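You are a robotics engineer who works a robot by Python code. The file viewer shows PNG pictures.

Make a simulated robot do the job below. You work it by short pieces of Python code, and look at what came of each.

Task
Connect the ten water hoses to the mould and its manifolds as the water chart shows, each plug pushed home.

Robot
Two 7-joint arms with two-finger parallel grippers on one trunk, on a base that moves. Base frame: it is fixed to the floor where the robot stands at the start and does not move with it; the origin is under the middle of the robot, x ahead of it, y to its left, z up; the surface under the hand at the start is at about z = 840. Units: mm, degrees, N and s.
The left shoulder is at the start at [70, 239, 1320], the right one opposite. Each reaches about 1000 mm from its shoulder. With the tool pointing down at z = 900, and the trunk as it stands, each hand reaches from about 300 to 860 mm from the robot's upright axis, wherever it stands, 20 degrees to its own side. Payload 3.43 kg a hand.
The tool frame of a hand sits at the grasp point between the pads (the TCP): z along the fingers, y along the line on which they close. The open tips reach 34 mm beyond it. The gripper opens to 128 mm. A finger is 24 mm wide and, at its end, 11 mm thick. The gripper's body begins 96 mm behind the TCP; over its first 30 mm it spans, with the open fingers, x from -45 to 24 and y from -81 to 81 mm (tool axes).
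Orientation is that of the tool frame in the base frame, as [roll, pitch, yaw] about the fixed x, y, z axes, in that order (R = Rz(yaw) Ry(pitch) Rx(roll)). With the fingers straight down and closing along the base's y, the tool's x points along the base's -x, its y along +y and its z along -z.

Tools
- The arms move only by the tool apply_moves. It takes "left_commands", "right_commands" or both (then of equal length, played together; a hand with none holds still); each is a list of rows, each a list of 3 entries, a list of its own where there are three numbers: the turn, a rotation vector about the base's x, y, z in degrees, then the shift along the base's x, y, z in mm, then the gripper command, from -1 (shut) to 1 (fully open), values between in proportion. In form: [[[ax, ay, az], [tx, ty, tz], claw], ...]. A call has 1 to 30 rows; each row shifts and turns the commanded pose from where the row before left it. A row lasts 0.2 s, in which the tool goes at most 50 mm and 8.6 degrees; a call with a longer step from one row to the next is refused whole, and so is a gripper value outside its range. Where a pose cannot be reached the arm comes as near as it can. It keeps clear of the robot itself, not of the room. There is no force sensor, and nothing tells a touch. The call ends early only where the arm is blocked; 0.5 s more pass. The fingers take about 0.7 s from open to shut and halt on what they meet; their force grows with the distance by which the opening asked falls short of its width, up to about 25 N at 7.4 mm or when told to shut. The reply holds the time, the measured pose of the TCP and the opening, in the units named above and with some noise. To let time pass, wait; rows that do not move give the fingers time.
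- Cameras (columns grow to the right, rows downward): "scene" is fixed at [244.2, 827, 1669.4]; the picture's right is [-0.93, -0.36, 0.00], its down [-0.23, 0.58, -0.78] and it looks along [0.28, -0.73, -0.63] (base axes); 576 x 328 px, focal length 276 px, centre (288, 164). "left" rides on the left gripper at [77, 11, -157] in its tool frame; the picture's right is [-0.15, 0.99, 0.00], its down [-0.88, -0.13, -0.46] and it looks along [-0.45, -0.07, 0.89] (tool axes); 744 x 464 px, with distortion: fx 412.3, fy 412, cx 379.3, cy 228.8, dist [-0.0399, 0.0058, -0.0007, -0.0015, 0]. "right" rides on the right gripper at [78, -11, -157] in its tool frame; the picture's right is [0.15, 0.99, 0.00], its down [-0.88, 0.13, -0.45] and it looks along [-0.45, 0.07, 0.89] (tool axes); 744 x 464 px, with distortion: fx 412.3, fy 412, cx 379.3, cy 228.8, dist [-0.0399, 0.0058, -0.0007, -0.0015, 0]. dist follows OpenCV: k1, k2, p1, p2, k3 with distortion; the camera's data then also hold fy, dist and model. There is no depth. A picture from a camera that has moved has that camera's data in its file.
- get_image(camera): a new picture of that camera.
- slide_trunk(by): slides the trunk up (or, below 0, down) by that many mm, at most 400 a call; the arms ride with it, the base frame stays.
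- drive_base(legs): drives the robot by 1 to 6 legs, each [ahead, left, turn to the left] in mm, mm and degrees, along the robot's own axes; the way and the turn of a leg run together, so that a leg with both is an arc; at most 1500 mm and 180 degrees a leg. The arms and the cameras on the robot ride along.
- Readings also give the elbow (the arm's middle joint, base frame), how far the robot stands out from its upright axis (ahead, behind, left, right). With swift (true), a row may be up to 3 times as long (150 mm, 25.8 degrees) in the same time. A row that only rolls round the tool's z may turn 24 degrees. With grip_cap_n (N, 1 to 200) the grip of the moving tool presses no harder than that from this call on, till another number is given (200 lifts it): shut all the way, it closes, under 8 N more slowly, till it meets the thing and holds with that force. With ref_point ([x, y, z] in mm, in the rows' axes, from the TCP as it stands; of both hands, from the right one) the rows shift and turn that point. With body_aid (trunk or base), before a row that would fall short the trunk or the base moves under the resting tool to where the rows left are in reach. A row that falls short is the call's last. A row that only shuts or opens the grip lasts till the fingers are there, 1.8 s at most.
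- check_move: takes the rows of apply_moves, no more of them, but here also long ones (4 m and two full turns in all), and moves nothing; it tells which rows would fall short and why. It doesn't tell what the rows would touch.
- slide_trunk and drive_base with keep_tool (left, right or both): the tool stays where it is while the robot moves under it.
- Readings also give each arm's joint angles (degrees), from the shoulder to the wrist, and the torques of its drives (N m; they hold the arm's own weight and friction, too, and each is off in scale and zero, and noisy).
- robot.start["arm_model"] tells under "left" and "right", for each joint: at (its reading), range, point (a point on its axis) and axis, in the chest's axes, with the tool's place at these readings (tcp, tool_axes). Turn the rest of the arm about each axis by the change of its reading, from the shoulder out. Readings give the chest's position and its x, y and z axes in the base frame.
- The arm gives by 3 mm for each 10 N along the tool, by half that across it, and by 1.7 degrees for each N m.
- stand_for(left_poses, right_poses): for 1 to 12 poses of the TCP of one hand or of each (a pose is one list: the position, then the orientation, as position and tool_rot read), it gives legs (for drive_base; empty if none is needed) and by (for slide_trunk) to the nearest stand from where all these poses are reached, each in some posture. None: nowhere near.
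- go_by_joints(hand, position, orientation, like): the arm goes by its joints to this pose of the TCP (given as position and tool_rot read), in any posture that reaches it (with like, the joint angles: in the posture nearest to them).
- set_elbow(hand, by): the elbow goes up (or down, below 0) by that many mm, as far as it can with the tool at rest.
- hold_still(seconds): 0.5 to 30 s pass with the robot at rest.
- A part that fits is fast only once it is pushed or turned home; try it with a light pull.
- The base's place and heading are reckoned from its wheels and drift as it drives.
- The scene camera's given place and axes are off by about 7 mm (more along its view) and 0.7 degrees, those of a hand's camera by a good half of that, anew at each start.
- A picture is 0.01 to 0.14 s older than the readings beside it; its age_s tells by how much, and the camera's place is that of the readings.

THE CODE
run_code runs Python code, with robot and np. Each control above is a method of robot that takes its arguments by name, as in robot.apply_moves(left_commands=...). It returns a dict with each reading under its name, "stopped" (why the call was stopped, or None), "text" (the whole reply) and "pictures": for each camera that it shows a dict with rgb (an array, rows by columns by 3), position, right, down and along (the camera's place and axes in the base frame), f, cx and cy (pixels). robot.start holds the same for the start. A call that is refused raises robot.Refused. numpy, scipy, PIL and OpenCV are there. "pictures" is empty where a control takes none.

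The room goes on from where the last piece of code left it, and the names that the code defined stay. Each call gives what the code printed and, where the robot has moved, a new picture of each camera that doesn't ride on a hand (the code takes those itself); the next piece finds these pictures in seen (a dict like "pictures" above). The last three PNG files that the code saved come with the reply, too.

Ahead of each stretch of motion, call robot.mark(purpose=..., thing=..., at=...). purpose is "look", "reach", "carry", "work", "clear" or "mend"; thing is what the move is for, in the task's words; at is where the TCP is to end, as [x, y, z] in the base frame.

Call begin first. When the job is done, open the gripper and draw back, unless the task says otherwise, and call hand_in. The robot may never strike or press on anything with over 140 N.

Request:
begin()

```text
The code runs in /workdir/runs/start0.
time: 0.0
left_position: [523.3, -0.1, 1326.1]
left_tool_rot: [180.0, 0.1, -179.9]
left_opening: 127.9
left_joint angles: [112.4, 15.9, -81.4, 96.4, -66.7, 101.4, -95.3]
left_joint torques: [18.4, 2.07, 11.22, -3.41, -0.04, 0.08, 0.06]
left_elbow: [456.9, 325.7, 1485.2]
right_position: [349.8, -388.7, 1350.7]
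right_tool_rot: [179.9, 0.0, 180.0]
right_opening: 127.9
right_joint angles: [-3.1, 115.8, 36.3, 126.3, -49.9, 97.8, -131.6]
right_joint torques: [7.84, 17.48, 6.79, -5.34, 0.0, -0.07, 0.01]
right_elbow: [107.0, -615.0, 1524.9]
trunk travel left (down, up): [-800.0, 140.0]
robot x, y, heading: [0.0, -3.3, -0.1]
stands out: [571.0, 299.0, 390.0, 705.0]
chest position: [3.7, -2.7, 1318.7]
chest axes: [[1.0, 0.0, -0.0032], [0.0, 1.0, 0.0015], [0.0032, -0.0015, 1.0]]
at 0 s; pictures: scene
```

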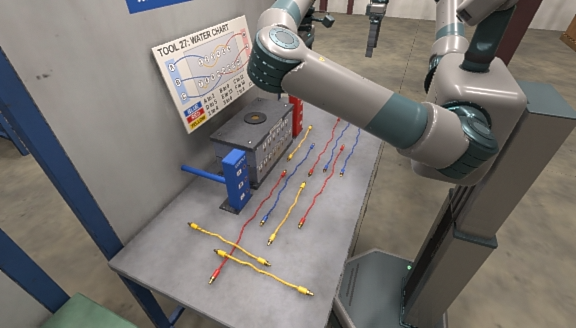

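```python
import numpy as np, cv2, json
from PIL import Image
print(robot.start.keys())
print(robot.start['text'])
print(json.dumps(robot.start['arm_model'],default=lambda x:x.tolist()))
P={}
for c in ['scene','left','right']:
    r=robot.get_image(camera=c)
    p=r['pictures'][c]
    P[c]=p
    print(c,{k:v for k,v in p.items() if k!='rgb'})
    im=Image.fromarray(p['rgb'])
    if c=='scene': im=im.resize((576*3,328*3),Image.LANCZOS)
    else: im=im.resize((744*2,464*2),Image.LANCZOS)
    im.save(c+'.png')
print(r.keys())
```

```text
dict_keys(['stopped', 'text', 'time', 'left_position', 'left_tool_rot', 'left_opening', 'left_joint angles', 'left_joint torques', 'left_elbow', 'right_position', 'right_tool_rot', 'right_opening', 'right_joint angles', 'right_joint torques', 'right_elbow', 'trunk travel left (down, up)', 'robot x, y, heading', 'stands out', 'chest position', 'chest axes', 'pictures', 'arm_model'])
time: 0.0
left_position: [523.3, -0.1, 1326.1]
left_tool_rot: [180.0, 0.1, -179.9]
left_opening: 127.9
left_joint angles: [112.4, 15.9, -81.4, 96.4, -66.7, 101.4, -95.3]
left_joint torques: [18.4, 2.07, 11.22, -3.41, -0.04, 0.08, 0.06]
left_elbow: [456.9, 325.7, 1485.2]
right_position: [349.8, -388.7, 1350.7]
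right_tool_rot: [179.9, 0.0, 180.0]
right_opening: 127.9
right_joint angles: [-3.1, 115.8, 36.3, 126.3, -49.9, 97.8, -131.6]
right_joint torques: [7.84, 17.48, 6.79, -5.34, 0.0, -0.07, 0.01]
right_elbow: [107.0, -615.0, 1524.9]
trunk travel left (down, up): [-800.0, 140.0]
robot x, y, heading: [0.0, -3.3, -0.1]
stands out: [571.0, 299.0, 390.0, 705.0]
chest position: [3.7, -2.7, 1318.7]
chest axes: [[1.0, 0.0, -0.0032], [0.0, 1.0, 0.0015], [0.0032, -0.0015, 1.0]]
{"left": {"at": [112.36, 15.86, -81.41, 96.44, -66.66, 101.37, -95.34], "range": [[-66.0, 170.0], [-23.0, 147.0], [-147.0, 147.0], [2.0, 144.0], [-164.0, 164.0], [-115.0, 115.0], [-172.0, 172.0]], "point": [[65.8, 165.3, 0.3], [65.8, 241.5, 0.2], [180.0, 276.6, 47.5], [452.7, 327.7, 166.0], [492.1, 228.0, 200.3], [513.0, 4.7, 246.1], [513.3, 4.6, 191.1]], "axis": [[0.0, -1.0, 0.0015], [-0.3834, 0.0014, 0.9236], [-0.8884, -0.2738, -0.3684], [0.4168, -0.145, -0.8974], [-0.0914, 0.9755, -0.2001], [0.9955, 0.0945, 0.0056], [-0.0058, 0.0024, 1.0]], "slides": [false, false, false, false, false, false, false], "tcp": [514.4, 4.2, 10.1], "tool_axes": [[-1.0, -0.0013, -0.0058], [-0.0013, 1.0, -0.0024], [0.0058, -0.0024, -1.0]]}, "right": {"at": [-3.06, 115.77, 36.27, 126.27, -49.93, 97.83, -131.63], "range": [[-66.0, 170.0], [-23.0, 147.0], [-147.0, 147.0], [2.0, 144.0], [-164.0, 164.0], [-115.0, 115.0], [-172.0, 172.0]], "point": [[65.8, -161.3, 0.8], [65.8, -237.4, 0.9], [68.6, -353.1, 56.9], [102.3, -614.5, 203.6], [189.8, -553.5, 239.4], [340.4, -384.0, 271.1], [340.7, -384.2, 216.1]], "axis": [[0.0, -1.0, 0.0015], [-0.9987, 0.0001, 0.0502], [0.0218, -0.8999, 0.4356], [-0.5544, 0.3517, 0.7543], [0.6579, 0.7403, 0.1384], [-0.747, 0.6648, -0.0055], [0.0055, -0.0021, -1.0]], "slides": [false, false, false, false, false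, false, false], "tcp": [341.7, -384.5, 35.1], "tool_axes": [[-1.0, 0.0007, -0.0055], [0.0007, 1.0, -0.0021], [0.0055, -0.0021, -1.0]]}}
scene {'position': array([ 244.2,  827. , 1669.4]), 'right': array([-0.9325, -0.3611,  0.    ]), 'down': array([-0.2264,  0.5846, -0.7791]), 'along': array([ 0.2814, -0.7265, -0.6269]), 'f': 275.8, 'cx': 288.0, 'cy': 164.0, 'age_s': 0.079}
left {'position': array([ 445.8,   11.2, 1482.6]), 'right': array([0.1441, 0.9895, 0.0013]), 'down': array([ 0.8812, -0.1289,  0.4548]), 'along': array([ 0.4503, -0.0644, -0.8906]), 'f': 412.3, 'cx': 379.3, 'cy': 228.8, 'fy': 412.0, 'dist': array([-0.0399,  0.0058, -0.0007, -0.0015,  0.    ]), 'model': 'radial', 'age_s': 0.039}
right {'position': array([ 271.8, -398.6, 1507.3]), 'right': array([-0.1451,  0.9894,  0.0023]), 'down': array([0.881 , 0.1283, 0.4554]), 'along': array([ 0.4503,  0.0681, -0.8903]), 'f': 412.3, 'cx': 379.3, 'cy': 228.8, 'fy': 412.0, 'dist': array([-0.0399,  0.0058, -0.0007, -0.0015,  0.    ]), 'model': 'radial', 'age_s': 0.034}
dict_keys(['stopped', 'text', 'taken', 'pictures'])
at 0 s; pictures: scene.png, left.png, right.png
```

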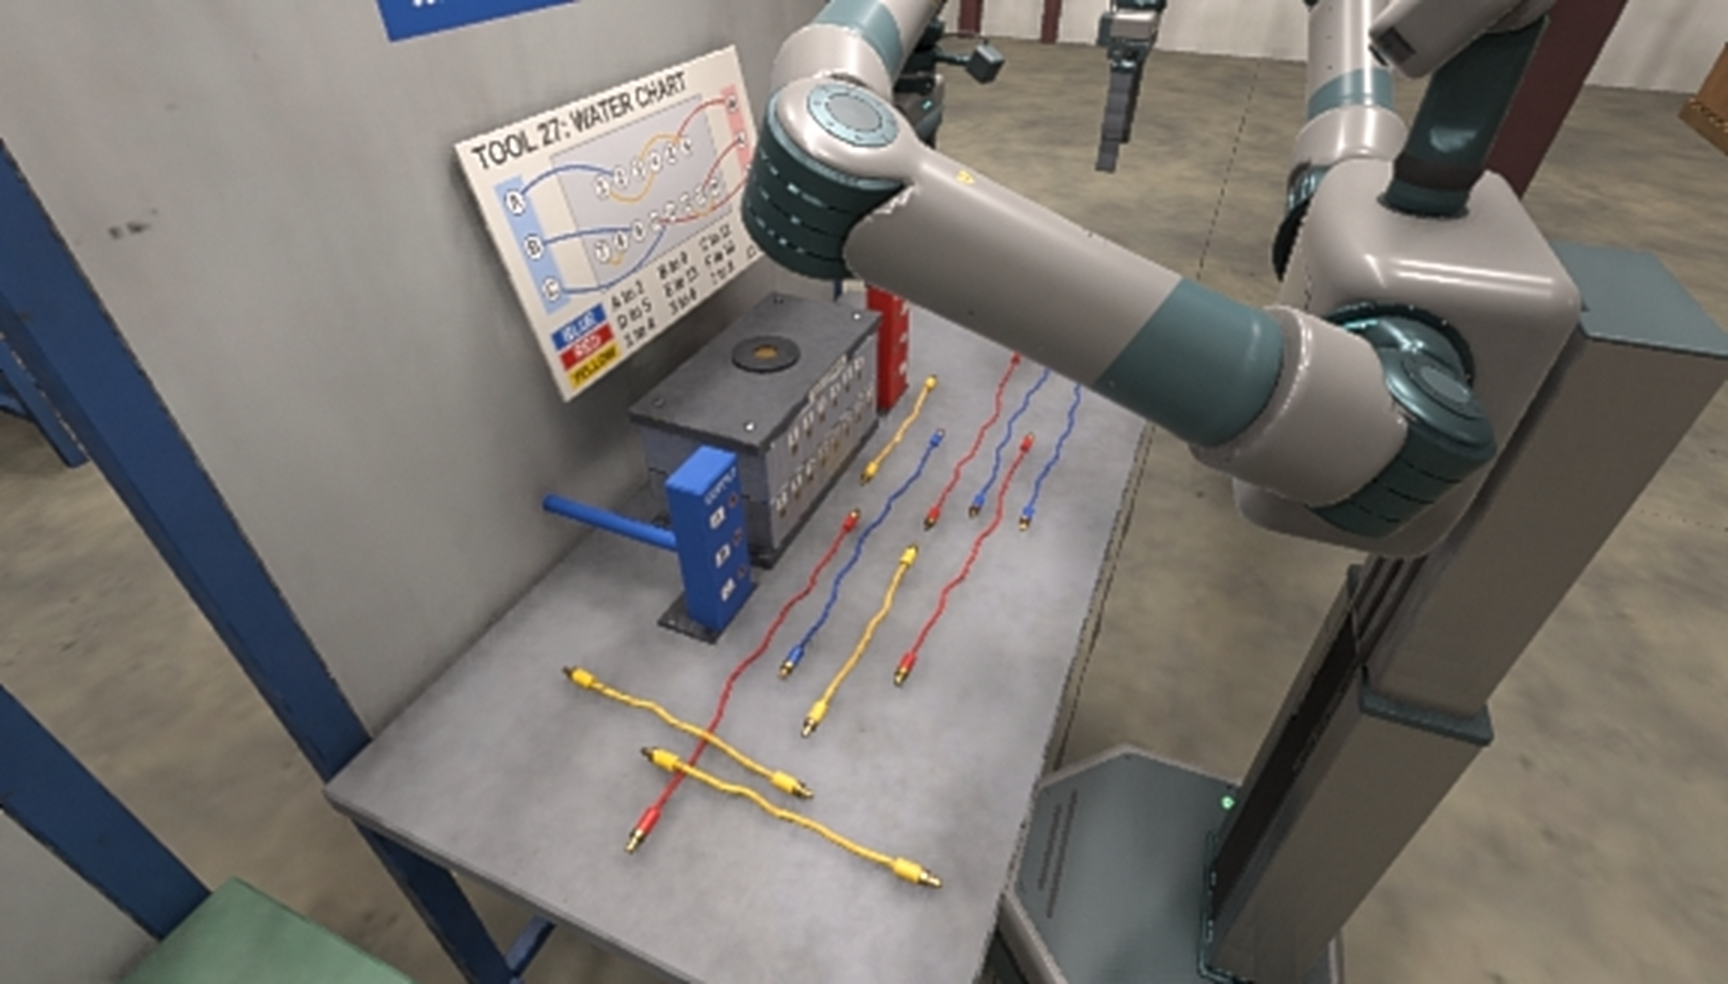

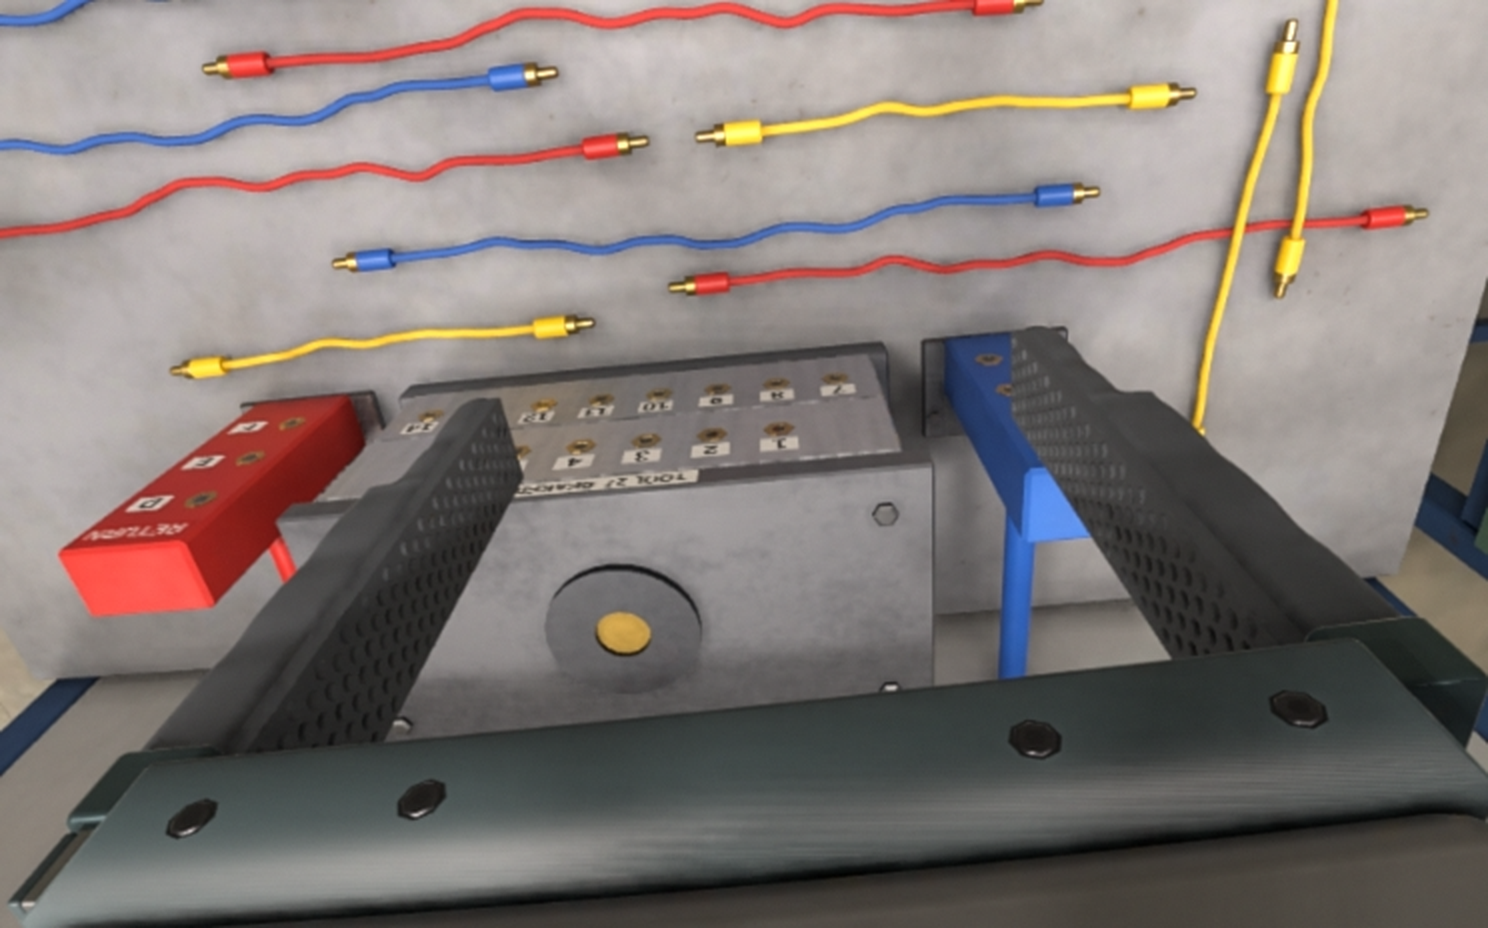

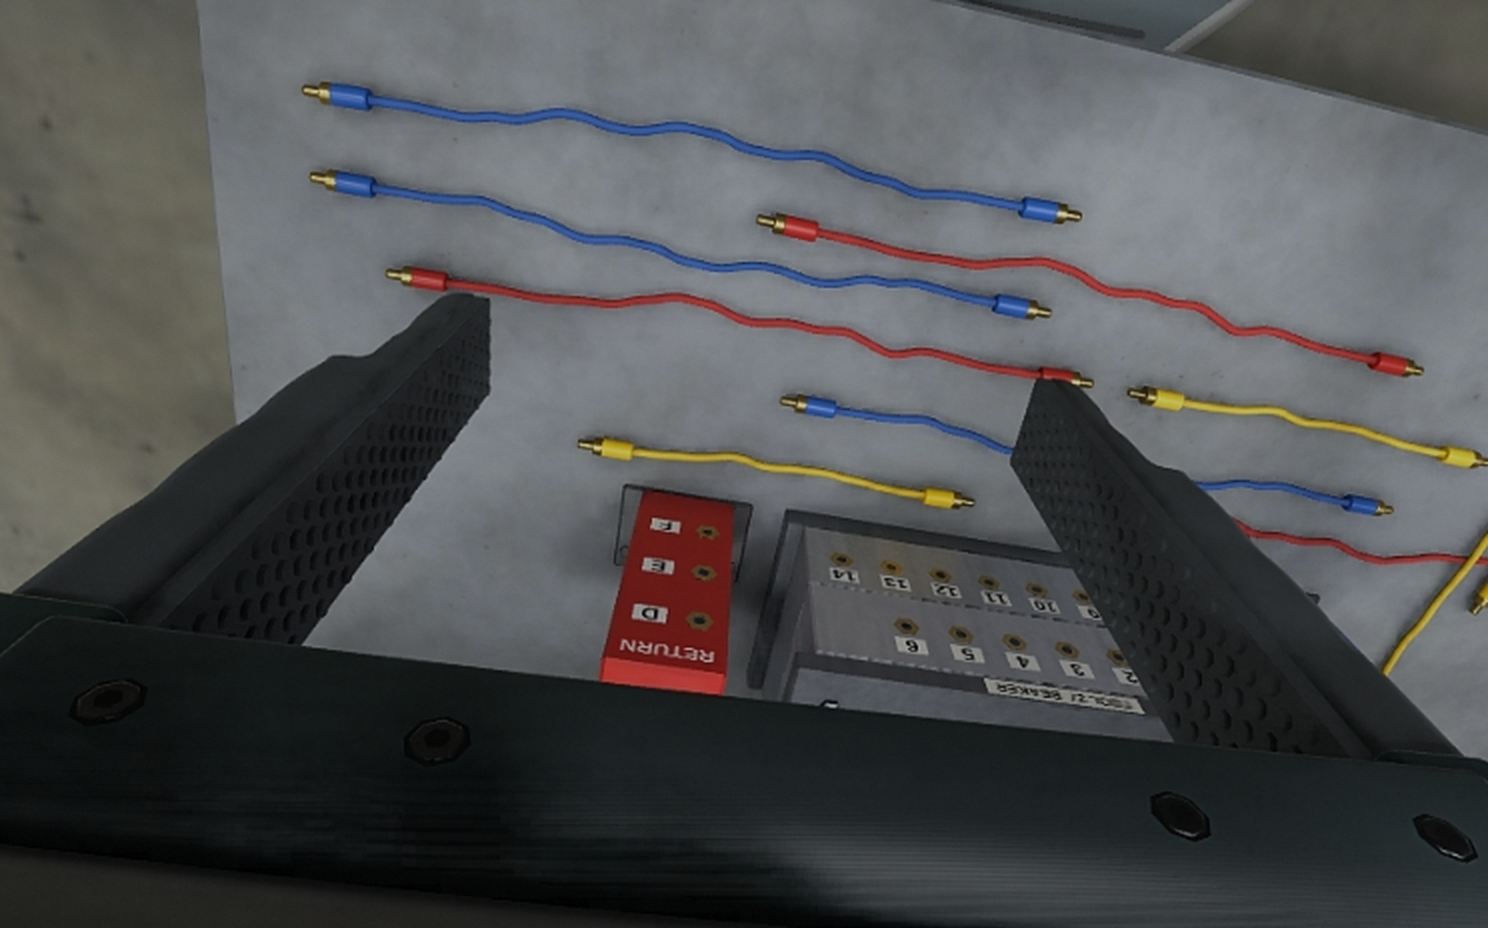

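```python
import time
def grab(c,n=1):
    ims=[]
    for i in range(n):
        p=robot.get_image(camera=c)['pictures'][c]
        ims.append(p['rgb'].astype(np.float32))
    p=dict(p); p['rgb']=np.clip(np.mean(ims,0),0,255).astype(np.uint8)
    return p
def crop(p,x0,y0,x1,y1,s,name,rot=False,gain=1.0):
    im=p['rgb'] if isinstance(p,dict) else p
    c=im[y0:y1,x0:x1].astype(np.float32)
    c=cv2.resize(c,None,fx=s,fy=s,interpolation=cv2.INTER_CUBIC)
    c=np.clip(c*gain,0,255).astype(np.uint8)
    if rot: c=c[::-1,::-1]
    Image.fromarray(c).save(name)
S0=grab('scene',8); L0=grab('left',6); R0=grab('right',6)
crop(S0,145,10,275,140,9,'a.png')
crop(S0,200,90,320,220,9,'b.png')
```

```text
at 0 s; pictures: a.png, b.png
```

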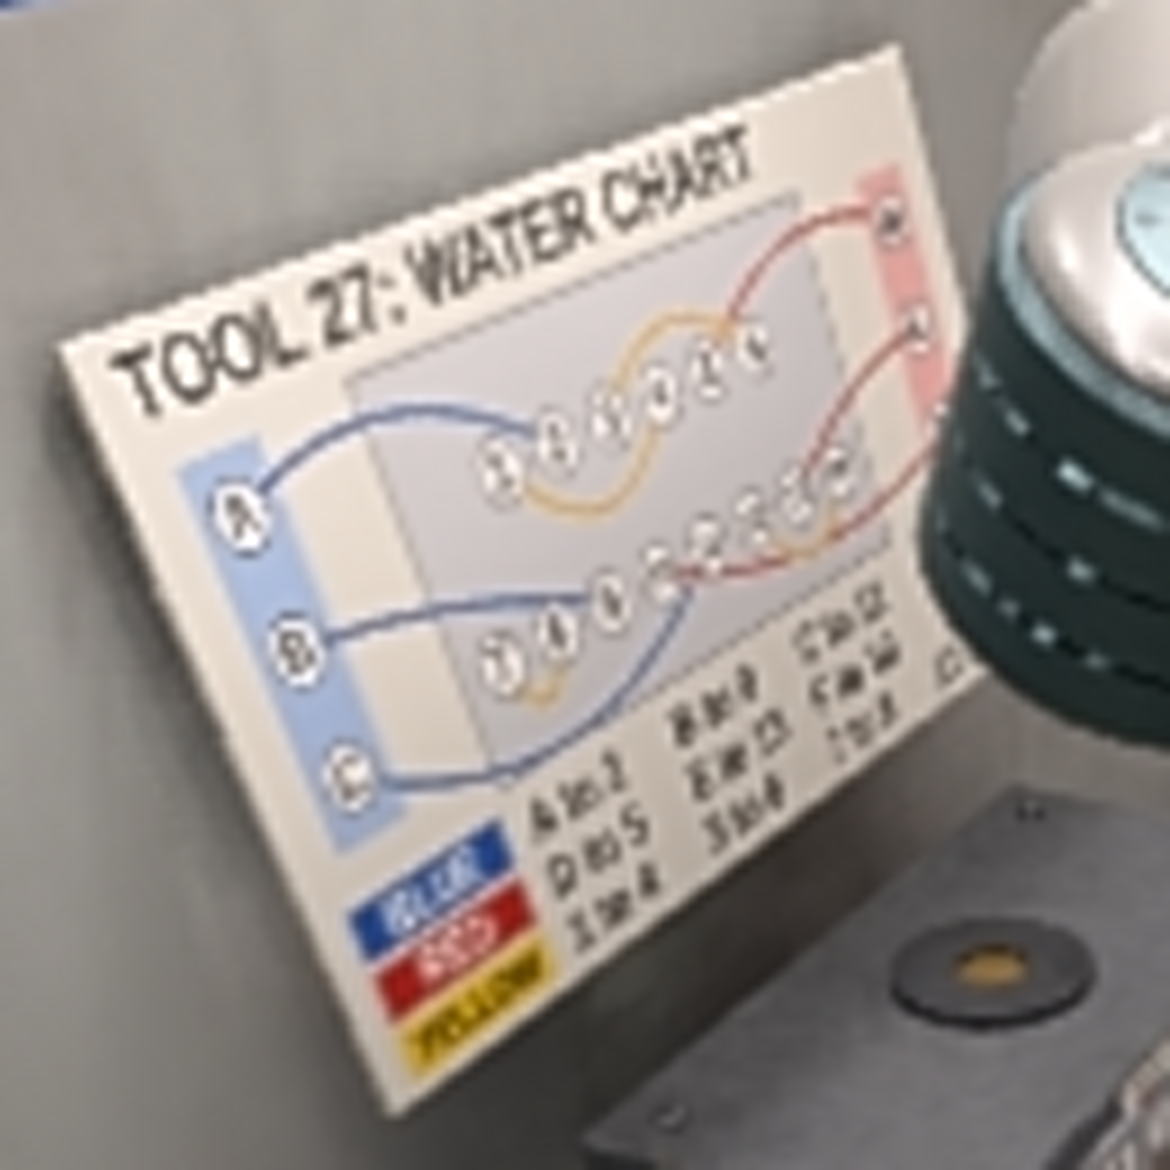

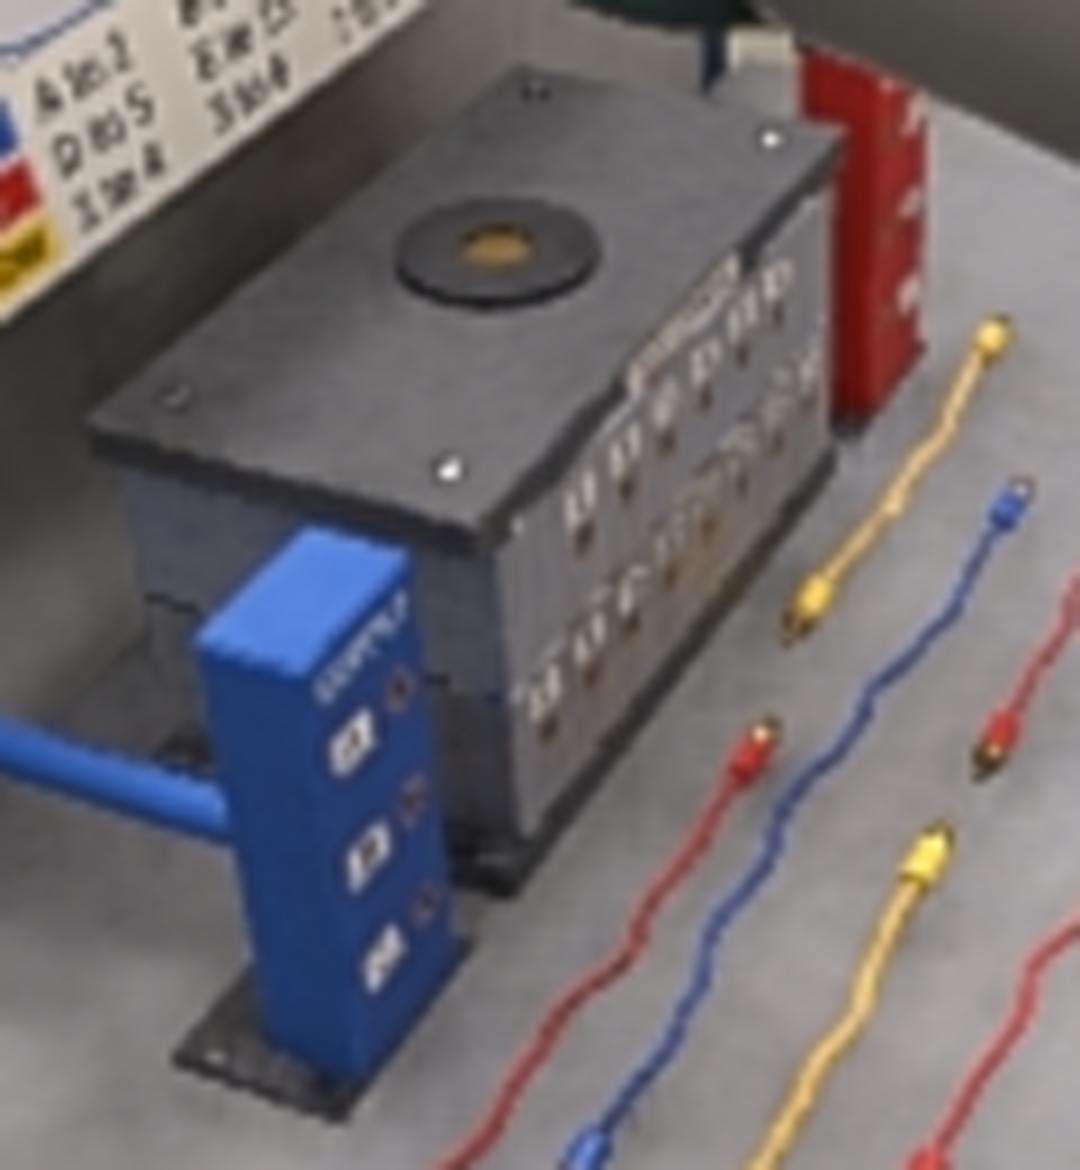

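```python
from scipy.spatial.transform import Rotation as Rot
def camR(p): 
    M=np.stack([p['right'],p['down'],p['along']],1)
    u,s,vt=np.linalg.svd(M); return u@vt
def KD(p):
    K=np.array([[p['f'],0,p['cx']],[0,p.get('fy',p['f']),p['cy']],[0,0,1.]])
    return K,np.array(p.get('dist',np.zeros(5)),float)
def proj(p,X):
    X=np.atleast_2d(np.array(X,float)); K,D=KD(p)
    Xc=(X-p['position'])@camR(p)
    uv,_=cv2.projectPoints(Xc,np.zeros(3),np.zeros(3),K,D)
    return uv.reshape(-1,2)
def ray(p,uv):
    K,D=KD(p)
    n=cv2.undistortPoints(np.array(uv,float).reshape(-1,1,2),K,D).reshape(-1,2)
    d=np.c_[n,np.ones(len(n))]@camR(p).T
    return d/np.linalg.norm(d,axis=1,keepdims=True)
def onplane(p,uv,val,ax=2):
    d=ray(p,uv); t=(val-p['position'][ax])/d[:,ax]
    return p['position']+d*t[:,None]
def tri(obs):
    A=np.zeros((3,3));b=np.zeros(3)
    for p,uv in obs:
        d=ray(p,uv)[0]; M=np.eye(3)-np.outer(d,d); A+=M; b+=M@p['position']
    X=np.linalg.solve(A,b)
    return X,[np.round(proj(p,X)[0]-uv,1) for p,uv in obs]
np.set_printoptions(precision=1,suppress=True,linewidth=160)
def gcrop(p,x0,y0,x1,y1,s,name,gain=1.0,step=20,marks=None):
    im=p['rgb'] if isinstance(p,dict) else p
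    c=im[y0:y1,x0:x1].astype(np.float32)
    c=cv2.resize(c,None,fx=s,fy=s,interpolation=cv2.INTER_CUBIC)
    c=np.ascontiguousarray(np.clip(c*gain,0,255).astype(np.uint8))
    if marks is not None:
        for m in np.atleast_2d(marks):
            q=(int(round((m[0]-x0+.5)*s-.5)),int(round((m[1]-y0+.5)*s-.5)))
            cv2.drawMarker(c,q,(0,255,0),cv2.MARKER_CROSS,9,1)
    if name: Image.fromarray(c).save(name)
    return c
gcrop(L0,60,160,540,280,3,'a.png')
gcrop(R0,300,235,600,365,5,'b.png',gain=1.6)
```

```text
at 0 s; pictures: a.png, b.png
```

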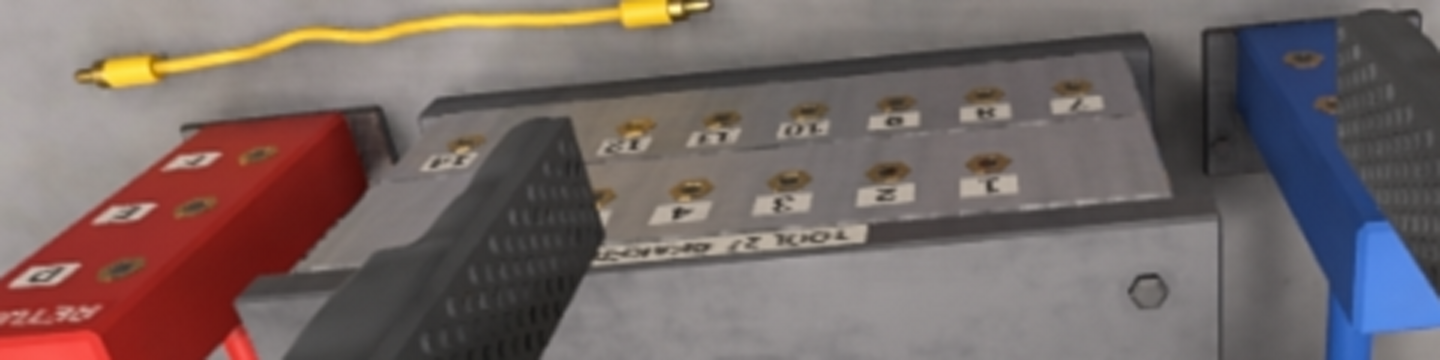

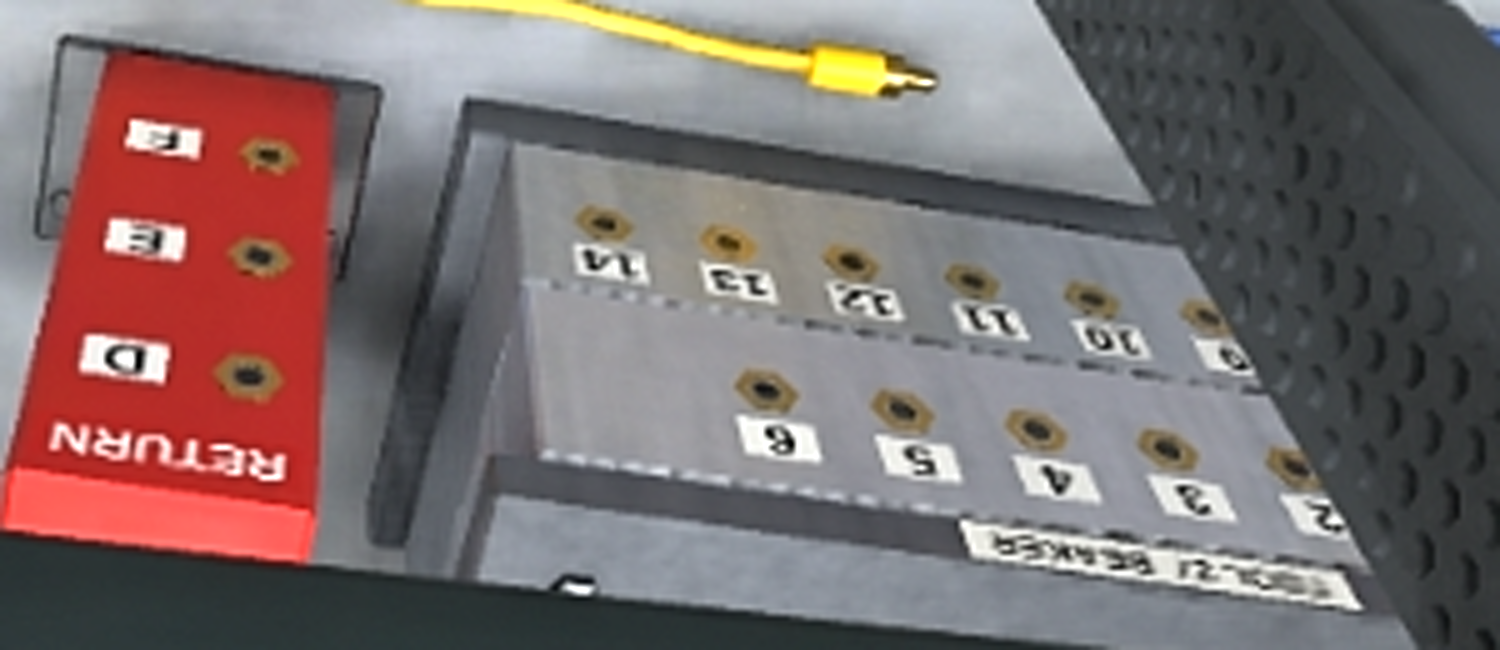

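```python
def cv(d,x0,y0,s): return {k:np.array([x0+(v[0]+.5)/s-.5,y0+(v[1]+.5)/s-.5]) for k,v in d.items()}
oL=cv({'1':(988,162),'2':(888,172),'3':(789,180),'4':(691,188),'7':(1072,88),'8':(985,96),'9':(897,104),'10':(809,112),'11':(722,120),'12':(636,128),'14':(467,144),'D':(122,269),'E':(195,207),'F':(258,155),'C':(1303,59),'B':(1332,104)},60,160,3)
oR=cv({'14':(604,223),'13':(728,242),'12':(851,261),'11':(972,280),'10':(1093,298),'9':(1209,316),'6':(766,390),'5':(903,410),'4':(1037,429),'3':(1168,449),'2':(1297,467),'F':(268,156),'E':(259,257),'D':(248,376)},300,235,5)
oS=cv({'A':(400,690),'B':(413,797),'C':(427,904),'1':(583,540),'2':(627,487),'3':(667,441),'4':(705,395),'5':(742,352),'6':(777,312),'7':(548,732),'8':(591,676),'9':(631,624),'10':(672,575),'11':(708,527),'12':(743,484),'13':(777,443),'14':(808,402)},200,90,9)
for k in [str(i) for i in range(1,15)]+list('ABCDEF'):
    obs=[(p,o[k]) for p,o in((L0,oL),(R0,oR),(S0,oS)) if k in o]
    if len(obs)>1: print(k,*tri(obs))
# plug tips / rear ends
tL=cv({'y1a':(172,371),'y1b':(595,322),'b1a':(333,265),'b1b':(1099,191),'r1a':(669,288),'r1b':(1428,213),'y2a':(697,136),'y2b':(1195,93),'r2b':(649,141),'b2b':(557,72),'r3a':(203,69),'y3a':(1292,19),'y4b':(1279,297)},0,0,2)
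tR=cv({'y1a':(578,443),'y1b':(975,503),'b1a':(780,401),'b1b':(1393,510),'y2a':(1129,393),'r2a':(386,273),'r2b':(1094,383),'b2a':(309,177),'b2b':(1052,313),'b3a':(302,90),'b3b':(1082,216),'r3a':(756,219),'r3b':(1424,371)},0,0,2)
tS=cv({'y1b':(864,483),'b1b':(783,678),'r1b':(630,852),'y2b':(806,737),'r3b':(897,686),'r2b':(927,529),'b2b':(973,517),'b3b':(1023,530),'y3a':(814,795),'y3b':(562,669),'y4a':(941,884),'y4b':(641,750)},0,0,3)
for k in sorted(set(tL)|set(tR)|set(tS)):
    obs=[(p,o[k]) for p,o in((L0,tL),(R0,tR),(S0,tS)) if k in o]
    print(k,tri(obs) if len(obs)>1 else '', [onplane(p,uv,848)[0][:2] for p,uv in obs])
```

```text
1 [672.9  -8.3 995. ] [array([0.1, 0.5]), array([0.1, 0.1])]
2 [667.5 -49.5 999.4] [array([ 1.4, -1. ]), array([-1.2,  1.6]), array([0.4, 0.1])]
3 [665.8 -93.1 998.8] [array([ 1.2, -0.6]), array([-0.9,  1.4]), array([0.4, 0.1])]
4 [ 663.9 -136.8  998.9] [array([ 0.8, -0.2]), array([-0.6,  1.6]), array([0.5, 0.3])]
5 [ 662.1 -180.4  998.8] [array([-0.2,  1.5]), array([0.4, 0.4])]
6 [ 660.5 -224.9  998.2] [array([-0.2,  1.4]), array([0.3, 0.3])]
7 [676.7  34.8 911.8] [array([-0. , -0.1]), array([-0., -0.])]
8 [674.   -8.3 914. ] [array([0., 0.]), array([0., 0.])]
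9 [669.  -49.2 917.3] [array([ 1.4, -1.2]), array([-1.2,  1.7]), array([0.4, 0.1])]
10 [666.5 -93.1 917.9] [array([ 1.1, -1.3]), array([-1. ,  1.6]), array([0.3, 0. ])]
11 [ 665.  -137.4  917.9] [array([ 0.6, -0.9]), array([-0.7,  1.7]), array([0.4, 0.2])]
12 [ 663.3 -181.2  917.1] [array([ 0.5, -0.8]), array([-0.6,  1.6]), array([0.3, 0.2])]
13 [ 661.1 -224.9  916.2] [array([-0.2,  1.1]), array([0.3, 0.3])]
14 [ 660.1 -269.2  916.3] [array([-0.1, -0.5]), array([-0.3,  1.5]), array([0.3, 0.3])]
B [681.1 149.1 963.9] [array([0.1, 0.5]), array([0.2, 0.1])]
C [681.1 150.8 902.9] [array([-0.1, -0.3]), array([-0.1, -0.1])]
D [ 655.4 -385.9 1023.1] [array([ 0., -0.]), array([-0.,  0.])]
E [ 655.2 -386.2  963.5] [array([ 0.1, -0.2]), array([-0.1,  0.2])]
F [ 655.6 -386.6  902.7] [array([ 0.1, -0.3]), array([-0.1,  0.2])]
b1a (array([ 550.3, -338.7,  845.7]), [array([ 0.2, -1.1]), array([-0.5,  0.9])]) [array([ 551.6, -338.4]), array([ 547.6, -338.3])]
b1b (array([575.8, 253.1, 850.3]), [array([ 2.8, -3.7]), array([-2.9,  1.3]), array([-0.1, -0.4])]) [array([581.1, 250. ]), array([573.5, 259.8]), array([575.6, 252.8])]
b2a  [array([ 413.9, -727.4])]
b2b (array([ 439.5, -129.1,  848.8]), [array([ 0.3, -4.2]), array([-1.6,  1.8]), array([-0.4, -0.1])]) [array([ 444.6, -131. ]), array([ 436.4, -127.1]), array([ 437.8, -130. ])]
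b3a  [array([ 351. , -727.1])]
b3b (array([ 358.1, -127.2,  848.4]), [array([-0.3,  1.1]), array([0.4, 0.1])]) [array([ 356.4, -127.1]), array([ 359.9, -127.9])]
r1a  [array([608.4, -82.9])]
r1b (array([630.5, 509.9, 843.1]), [array([-0.3, -1.6]), array([-0.7, -0.3])]) [array([631.6, 507.1]), array([625.6, 511.8])]
r2a  [array([ 482. , -671.7])]
r2b (array([494.5, -74.5, 851.1]), [array([ 0.3, -3.5]), array([-1.5,  2.1]), array([-0.1, -0. ])]) [array([499.4, -76.3]), array([491.3, -71.7]), array([494.8, -78.1])]
r3a (array([ 400.7, -381.8,  842.2]), [array([ 0.1, -1.9]), array([-0.8,  1.4])]) [array([ 403.4, -379.4]), array([ 397.2, -381.1])]
r3b (array([437.7, 215.3, 850.2]), [array([-0.3,  0.8]), array([0.4, 0.2])]) [array([436.7, 217.1]), array([439.7, 213.3])]
y1a (array([ 616.9, -511. ,  842.1]), [array([ 0. , -0.1]), array([-0.1,  0.1])]) [array([ 615.5, -506.3]), array([ 613.6, -509.9])]
y1b (array([ 623.2, -144.8,  851.2]), [array([ 0.2, -1.8]), array([-0.6,  0.9]), array([-0.2, -0.1])]) [array([ 626.9, -146.6]), array([ 622.8, -143. ]), array([ 623.6, -148.2])]
y2a (array([498. , -40. , 849.9]), [array([ 0.4, -2.2]), array([-1.1,  1.5])]) [array([501.1, -41.3]), array([495.7, -38. ])]
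y2b (array([518.5, 318.1, 844. ]), [array([-0.5, -2.3]), array([-0.9, -0.3])]) [array([521.2, 317.1]), array([513.7, 320.4])]
y3a (array([478.8, 383. , 844.6]), [array([-0.3, -2. ]), array([-0.8, -0.2])]) [array([481.3, 381.8]), array([475.1, 384.5])]
y3b  [array([839.8, 340. ])]
y4a  [array([317.4, 428. ])]
y4b (array([685.6, 401.4, 842.4]), [array([-0. , -0.2]), array([-0.1, -0. ])]) [array([683.8, 398.1]), array([682.4, 404.3])]
at 0 s; pictures: none, as the robot has not moved
```

```python
def RofRPY(r): return Rot.from_euler('xyz',r,degrees=True).as_matrix()
rr=[robot.get_image(camera='left') for i in range(6)]
print(rr[0]['text'], rr[0]['taken'])
for r in rr: print(r['pictures']['left']['position'],np.round(r['pictures']['left']['along'],4).tolist())
st=robot.start
HE0={}
for h,p in (('left',L0),('right',R0)):
    Rt=RofRPY(st[h+'_tool_rot']); t=np.array(st[h+'_position'])
    print(h,np.round(Rt.T@(p['position']-t),2).tolist(),np.round(Rt.T@camR(p),4).tolist())
    pts=[(x,y,z) for x in(-12,12) for y in(-64,64) for z in(34,0,-30)]
    uv=proj(p,np.array(pts)@Rt.T+t)
    gcrop(p,130,120,640,340,3,h+'.png',gain=1.8 if h=='right' else 1.3,marks=uv)
gcrop(L0,340,35,400,90,14,'a.png')
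```

```text
taken 
[ 445.8   11.2 1482.6] [0.4503, -0.0644, -0.8906]
[ 445.8   11.2 1482.6] [0.4503, -0.0644, -0.8906]
[ 445.8   11.2 1482.6] [0.4503, -0.0644, -0.8906]
[ 445.8   11.2 1482.6] [0.4503, -0.0644, -0.8906]
[ 445.8   11.2 1482.6] [0.4503, -0.0644, -0.8906]
[ 445.8   11.2 1482.6] [0.4503, -0.0644, -0.8906]
left [77.21, 11.44, -156.63] [[-0.1458, -0.8818, -0.4486], [0.9893, -0.1305, -0.0652], [-0.001, -0.4533, 0.8914]]
right [78.0, -9.63, -156.62] [[0.1452, -0.881, -0.4503], [0.9894, 0.129, 0.0665], [-0.0005, -0.4552, 0.8904]]
at 0 s; pictures: left.png, right.png, a.png
```

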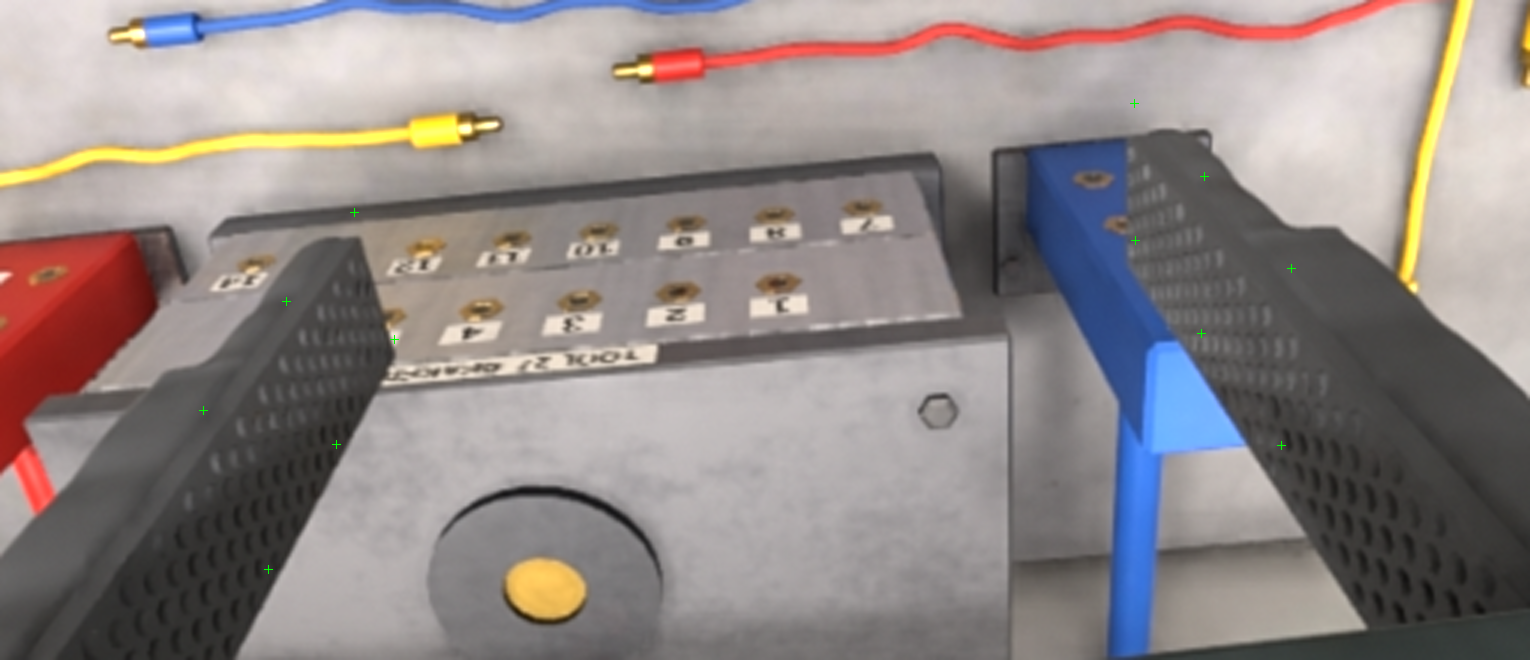

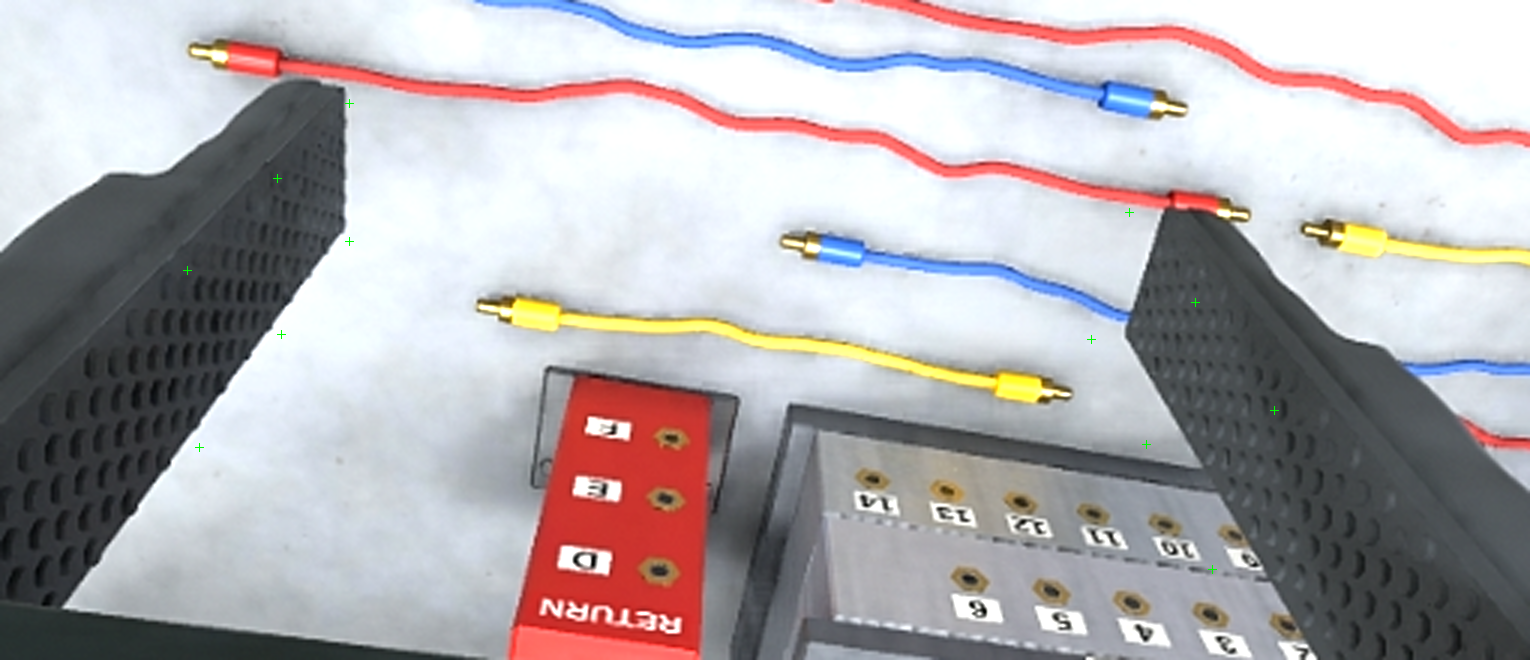

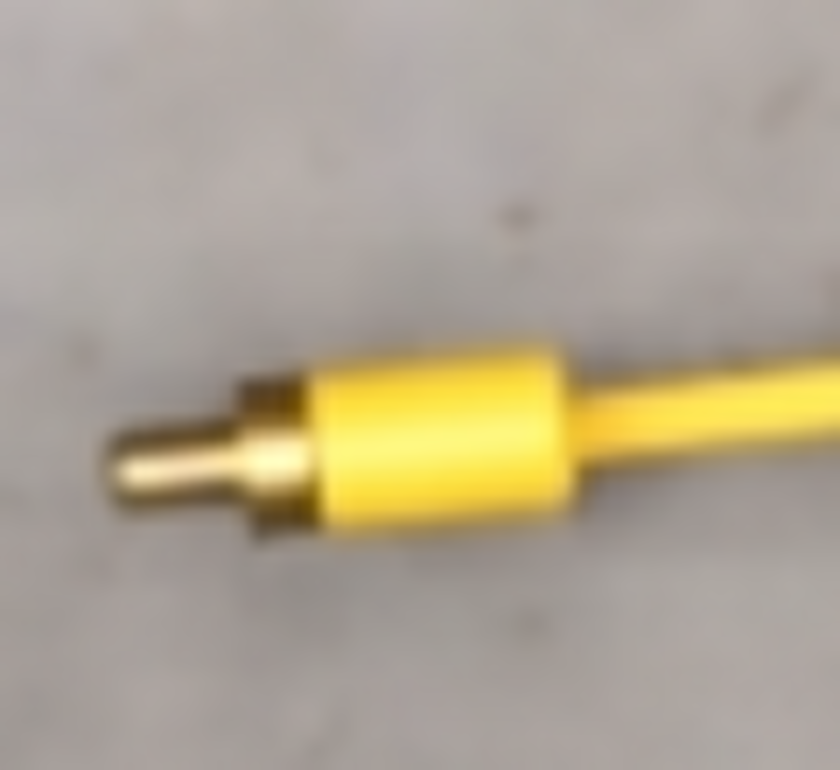

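```python
from scipy.interpolate import PchipInterpolator
RD=np.diag([-1.,1,-1])
def Rof(psi,th,ph=0): 
    return (Rot.from_euler('z',psi,degrees=True)*Rot.from_euler('x',ph,degrees=True)*Rot.from_euler('y',-th,degrees=True)).as_matrix()@RD
def angs(R,near=0):
    a=Rot.from_matrix(R@RD).as_euler('ZXY',degrees=True)
    psi=a[0]+360*np.round((near-a[0])/360)
    return np.array([psi,-a[2],a[1]])
GP=np.array([0,0,30.])   # grip point in tool frame
ST={'r':robot.start}
def meas(h):
    r=ST['r']; return np.array(r[h+'_position']),RofRPY(r[h+'_tool_rot'])
def q_of(t,R,near=0): return np.r_[t+R@GP,angs(R,near)]
def tcp_of(q):
    R=Rof(*q[3:6]); return np.array(q[:3])-R@GP,R
CMD={h:np.r_[q_of(*meas(h)),128.] for h in('left','right')}   # x y z psi theta phi opening
def qm(h): return q_of(*meas(h),near=CMD[h][3])
def mkcurve(q0,keys):
    K=[np.array(q0,float)]
    for k in keys:
        k=list(k); k=np.array([K[-1][i] if (i>=len(k) or k[i] is None) else k[i] for i in range(7)],float); K.append(k)
    K=np.array(K)
    d=np.diff(K,axis=0)
    seg=np.maximum(np.maximum(np.linalg.norm(d[:,:3],axis=1)/45,np.linalg.norm(d[:,3:6],axis=1)/8),0.05)
    s=np.r_[0,np.cumsum(seg)]
    return PchipInterpolator(s/s[-1],K,axis=0),K[-1]
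def law(n):
    v=np.minimum(np.minimum((np.arange(n)+1)/2.5,(n-np.arange(n))/3.0),1.0)
    return np.r_[0,np.cumsum(v)]/v.sum()
def rows_of(Q):
    rows=[];mx=0;ma=0
    for a,b in zip(Q[:-1],Q[1:]):
        ta,Ra=tcp_of(a);tb,Rb=tcp_of(b)
        rv=Rot.from_matrix(Rb@Ra.T).as_rotvec(degrees=True)
        rows.append([rv.tolist(),(tb-ta).tolist(),float(np.clip(b[6]/64-1,-1,1))])
        mx=max(mx,np.linalg.norm(tb-ta));ma=max(ma,np.linalg.norm(rv))
    return rows,mx,ma
def plan(left=None,right=None,v=45,w=8.2,start=None):
    start=start or CMD
    C={h:mkcurve(start[h],k) for h,k in(('left',left),('right',right)) if k}
    for n in range(1,200):
        u=law(n); out={h:rows_of(c[0](u)) for h,c in C.items()}
        if all(o[1]<=v and o[2]<=w for o in out.values()): break
    return {h:o[0] for h,o in out.items()},{h:c[1] for h,c in C.items()}
def show(r=None):
    r=r or ST['r']
    print('t',r['time'],'stopped',r['stopped'])
    for h in('left','right'):
        print(' ',h,'G',qm(h),'err',qm(h)-CMD[h][:6],'open',r[h+'_opening'],'j',np.round(r[h+'_joint angles']).astype(int).tolist(),'elb',np.round(r[h+'_elbow']).astype(int).tolist())
def send(rows,**kw):
    n=len(next(iter(rows.values())))
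    k=int(np.ceil(n/30)); m=int(np.ceil(n/k))
    for i in range(0,n,m):
        r=robot.apply_moves(**{h+'_commands':x[i:i+m] for h,x in rows.items()},**kw); ST['r']=r
        if r['stopped']: 
            print('STOPPED',r['text'][:900]); return r
    return r
def go(left=None,right=None,v=45,w=8.2,quiet=False,**kw):
    rows,end=plan(left,right,v,w)
    r=send(rows,**kw)
    for h in end: CMD[h]=end[h].copy()
    if r['stopped']:
        for h in end: CMD[h][:6]=qm(h)
        show(); raise RuntimeError('stopped')
    if not quiet: show()
    return r
def chk(left=None,right=None):
    rows,end=plan(left,right,v=140,w=24)
    r=robot.check_move(**{h+'_commands':x for h,x in rows.items()}); print(r['text'][:1200]); return r
print(CMD)
r=chk(left=[(515,240,1000,87,22,0,50),(516,283,850),(540,230,930,45),(590,40,917,-2.5),(655,37,917)])
print(r.keys())
r=chk(right=[(499,-20,1000,-93,22,0,50),(499,-5,850),(520,-30,930,-45),(590,-5,917,-2.5),(655,-7,917)])
```

```text
{'left': array([ 523.4,   -0.1, 1296.1,    0.1,    0.1,    0. ,  128. ]), 'right': array([ 349.8, -388.6, 1320.7,   -0. ,    0. ,    0.1,  128. ])}
every row is in reach
dict_keys(['stopped', 'text', 'every row is in reach', 'pictures'])
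right hand would fall short: row 4, 5, 6, 7, 8, 9, 10, 11, 12, 13, 14, 15 (row 4: joint 1, 2 at its end (1 is at the shoulder); short by 75.0 mm and 14.0 degrees; another posture of the arm reaches the last pose; with body_aid the robot looks for a place from which the rows are in reach)
at 0 s; pictures: scene
```

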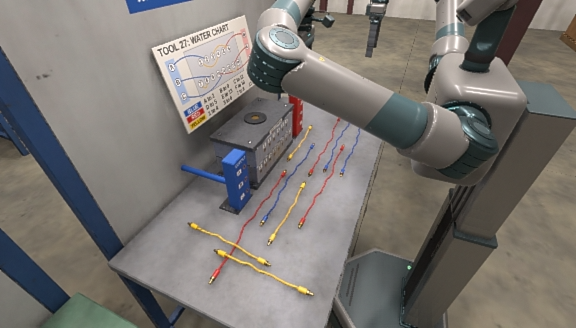

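```python
from scipy.optimize import least_squares
AM=robot.start['arm_model']
def fk(h,j,chest=None,full=False):
    m=AM[h]; R=np.eye(3); t=np.zeros(3); pts=[]
    for i in range(7):
        a=np.array(m['axis'][i]);a=a/np.linalg.norm(a);p=np.array(m['point'][i])
        pts.append(R@p+t)
        Ri=Rot.from_rotvec(a*np.radians(j[i]-m['at'][i])).as_matrix()
        t=R@(p-Ri@p)+t; R=R@Ri
    c=np.array(ST['r']['chest position'] if chest is None else chest); C=np.array(robot.start['chest axes']).T
    T=c+C@(R@np.array(m['tcp'])+t); RT=C@R@np.array(m['tool_axes']).T
    if full: return T,RT,[c+C@p for p in pts]
    return T,RT
def ik(h,q,like,chest=None,wl=0.05):
    t,R=tcp_of(np.array(q,float)); rg=np.array(AM[h]['range'])
    like=np.clip(np.array(like,float),rg[:,0]+1,rg[:,1]-1)
    def f(j):
        T,RT=fk(h,j,chest)
        return np.r_[T-t,5*Rot.from_matrix(RT@R.T).as_rotvec(degrees=True),wl*(j-like)]
    s=least_squares(f,like,bounds=(rg[:,0],rg[:,1]))
    return s.x,np.linalg.norm(s.fun[:6]),fk(h,s.x,chest,True)[2][3]
for h in('left','right'): print(fk(h,ST['r'][h+'_joint angles'])[0],meas(h)[0])
like=[75,35,-55,80,-50,60,-80]
for h,qs in(('right',[(499,-5,850,-93,22,0),(655,-7,917,-2.5,22,0),(645,-50,999,-2.5,22,0),(570,-480,850,-91,22,0),(635,-386,903,-2.5,22,0),(635,-386,1023,-2.5,22,0),(414,-700,850,-90,22,0),(351,-700,850,-90,22,0),(499,-40,1000,-93,22,0)]),
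            ('left',[(516,283,850,87,22,0),(655,37,917,-2.5,22,0),(640,-225,917,-2.5,22,0),(439,-160,850,88,22,0),(358,-160,850,88,22,0),(494,-105,850,88,22,0),(570,-220,850,60,22,0),(630,480,850,88,22,0)])):
    for q in qs: print(h,q,*ik(h,q,like))
```

```text
[ 518.6    1.9 1327.7] [ 523.3   -0.1 1326.1]
[ 345.4 -386.9 1352. ] [ 349.8 -388.7 1350.7]
right (499, -5, 850, -93, 22, 0) [  74.7    2.5 -105.6   89.7 -104.2   96.1    4.4] 0.0857304318776068 [ 481.3 -227.6 1197. ]
right (655, -7, 917, -2.5, 22, 0) [  80.6   15.5 -101.5   96.4 -123.4   76.6  -89.2] 0.059007325273123835 [ 484.3 -323.4 1243.8]
right (645, -50, 999, -2.5, 22, 0) [  86.2   22.5  -96.5  105.7 -117.7   82.3  -91. ] 0.05565566127240485 [ 476.6 -374.  1288.2]
right (570, -480, 850, -91, 22, 0) [  64.8   55.2  -88.1   95.5 -122.3   88.5  -43.8] 0.07287899989674071 [ 315.7 -573.1 1204.6]
right (635, -386, 903, -2.5, 22, 0) [  65.9   60.9  -84.3  106.4 -124.    64.9 -125.1] 0.05479907306404935 [ 287.1 -598.5 1225.1]
right (635, -386, 1023, -2.5, 22, 0) [  75.2   63.3  -78.4  111.7 -114.    76.9 -128. ] 0.0453723161901927 [ 284.7 -608.6 1268.8]
right (414, -700, 850, -90, 22, 0) [  49.    83.9  -80.9  100.1 -123.1   68.6  -61.3] 0.08620997912750436 [ 131.6 -662.7 1271.9]
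right (351, -700, 850, -90, 22, 0) [  46.    90.7  -84.3  107.9 -125.9   64.   -56.4] 0.1055524589065478 [  91.5 -668.9 1302.3]
right (499, -40, 1000, -93, 22, 0) [  91.5    8.2 -103.1  102.9  -88.6   98.9    7.5] 0.08317717732690681 [ 498.1 -269.9 1322.8]
left (516, 283, 850, 87, 22, 0) [  65.3   39.9  -92.7  110.1 -122.   100.2  -20. ] 0.0889292917483112 [ 386.3  488.8 1171.4]
left (655, 37, 917, -2.5, 22, 0) [  79.4   20.8  -99.9   99.8 -124.6   75.   -96.2] 0.059408621727697314 [ 473.4  360.9 1238. ]
left (640, -225, 917, -2.5, 22, 0) [  84.   -15.6 -108.7   67.  -111.8   69.9  -91.6] 0.04747099238883265 [ 470.6   93.8 1266.7]
left (439, -160, 850, 88, 22, 0) [  76.4  -21.  -112.2   72.7  -95.4   91.9    5.2] 0.07796122610134128 [ 444.7   56.7 1215.8]
left (358, -160, 850, 88, 22, 0) [  75.6  -22.5 -113.4   83.9  -95.    92.2   18. ] 0.09136096087772122 [ 438.7   47.4 1210.9]
left (494, -105, 850, 88, 22, 0) [  76.7  -13.1 -110.1   74.5  -98.8   92.5   -0.6] 0.07551423420682864 [ 466.2  111.7 1213.8]
left (570, -220, 850, 60, 22, 0) [  64.   -23.   -90.2   53.4 -130.3   97.3  -42.7] 23.125315358787127 [ 412.3   41.3 1151.5]
left (630, 480, 850, 88, 22, 0) [  69.4   49.4  -91.9   83.7 -120.    84.4  -51.7] 0.06280597546297788 [ 353.1  543.  1211.2]
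at 0 s; pictures: none, as the robot has not moved
```

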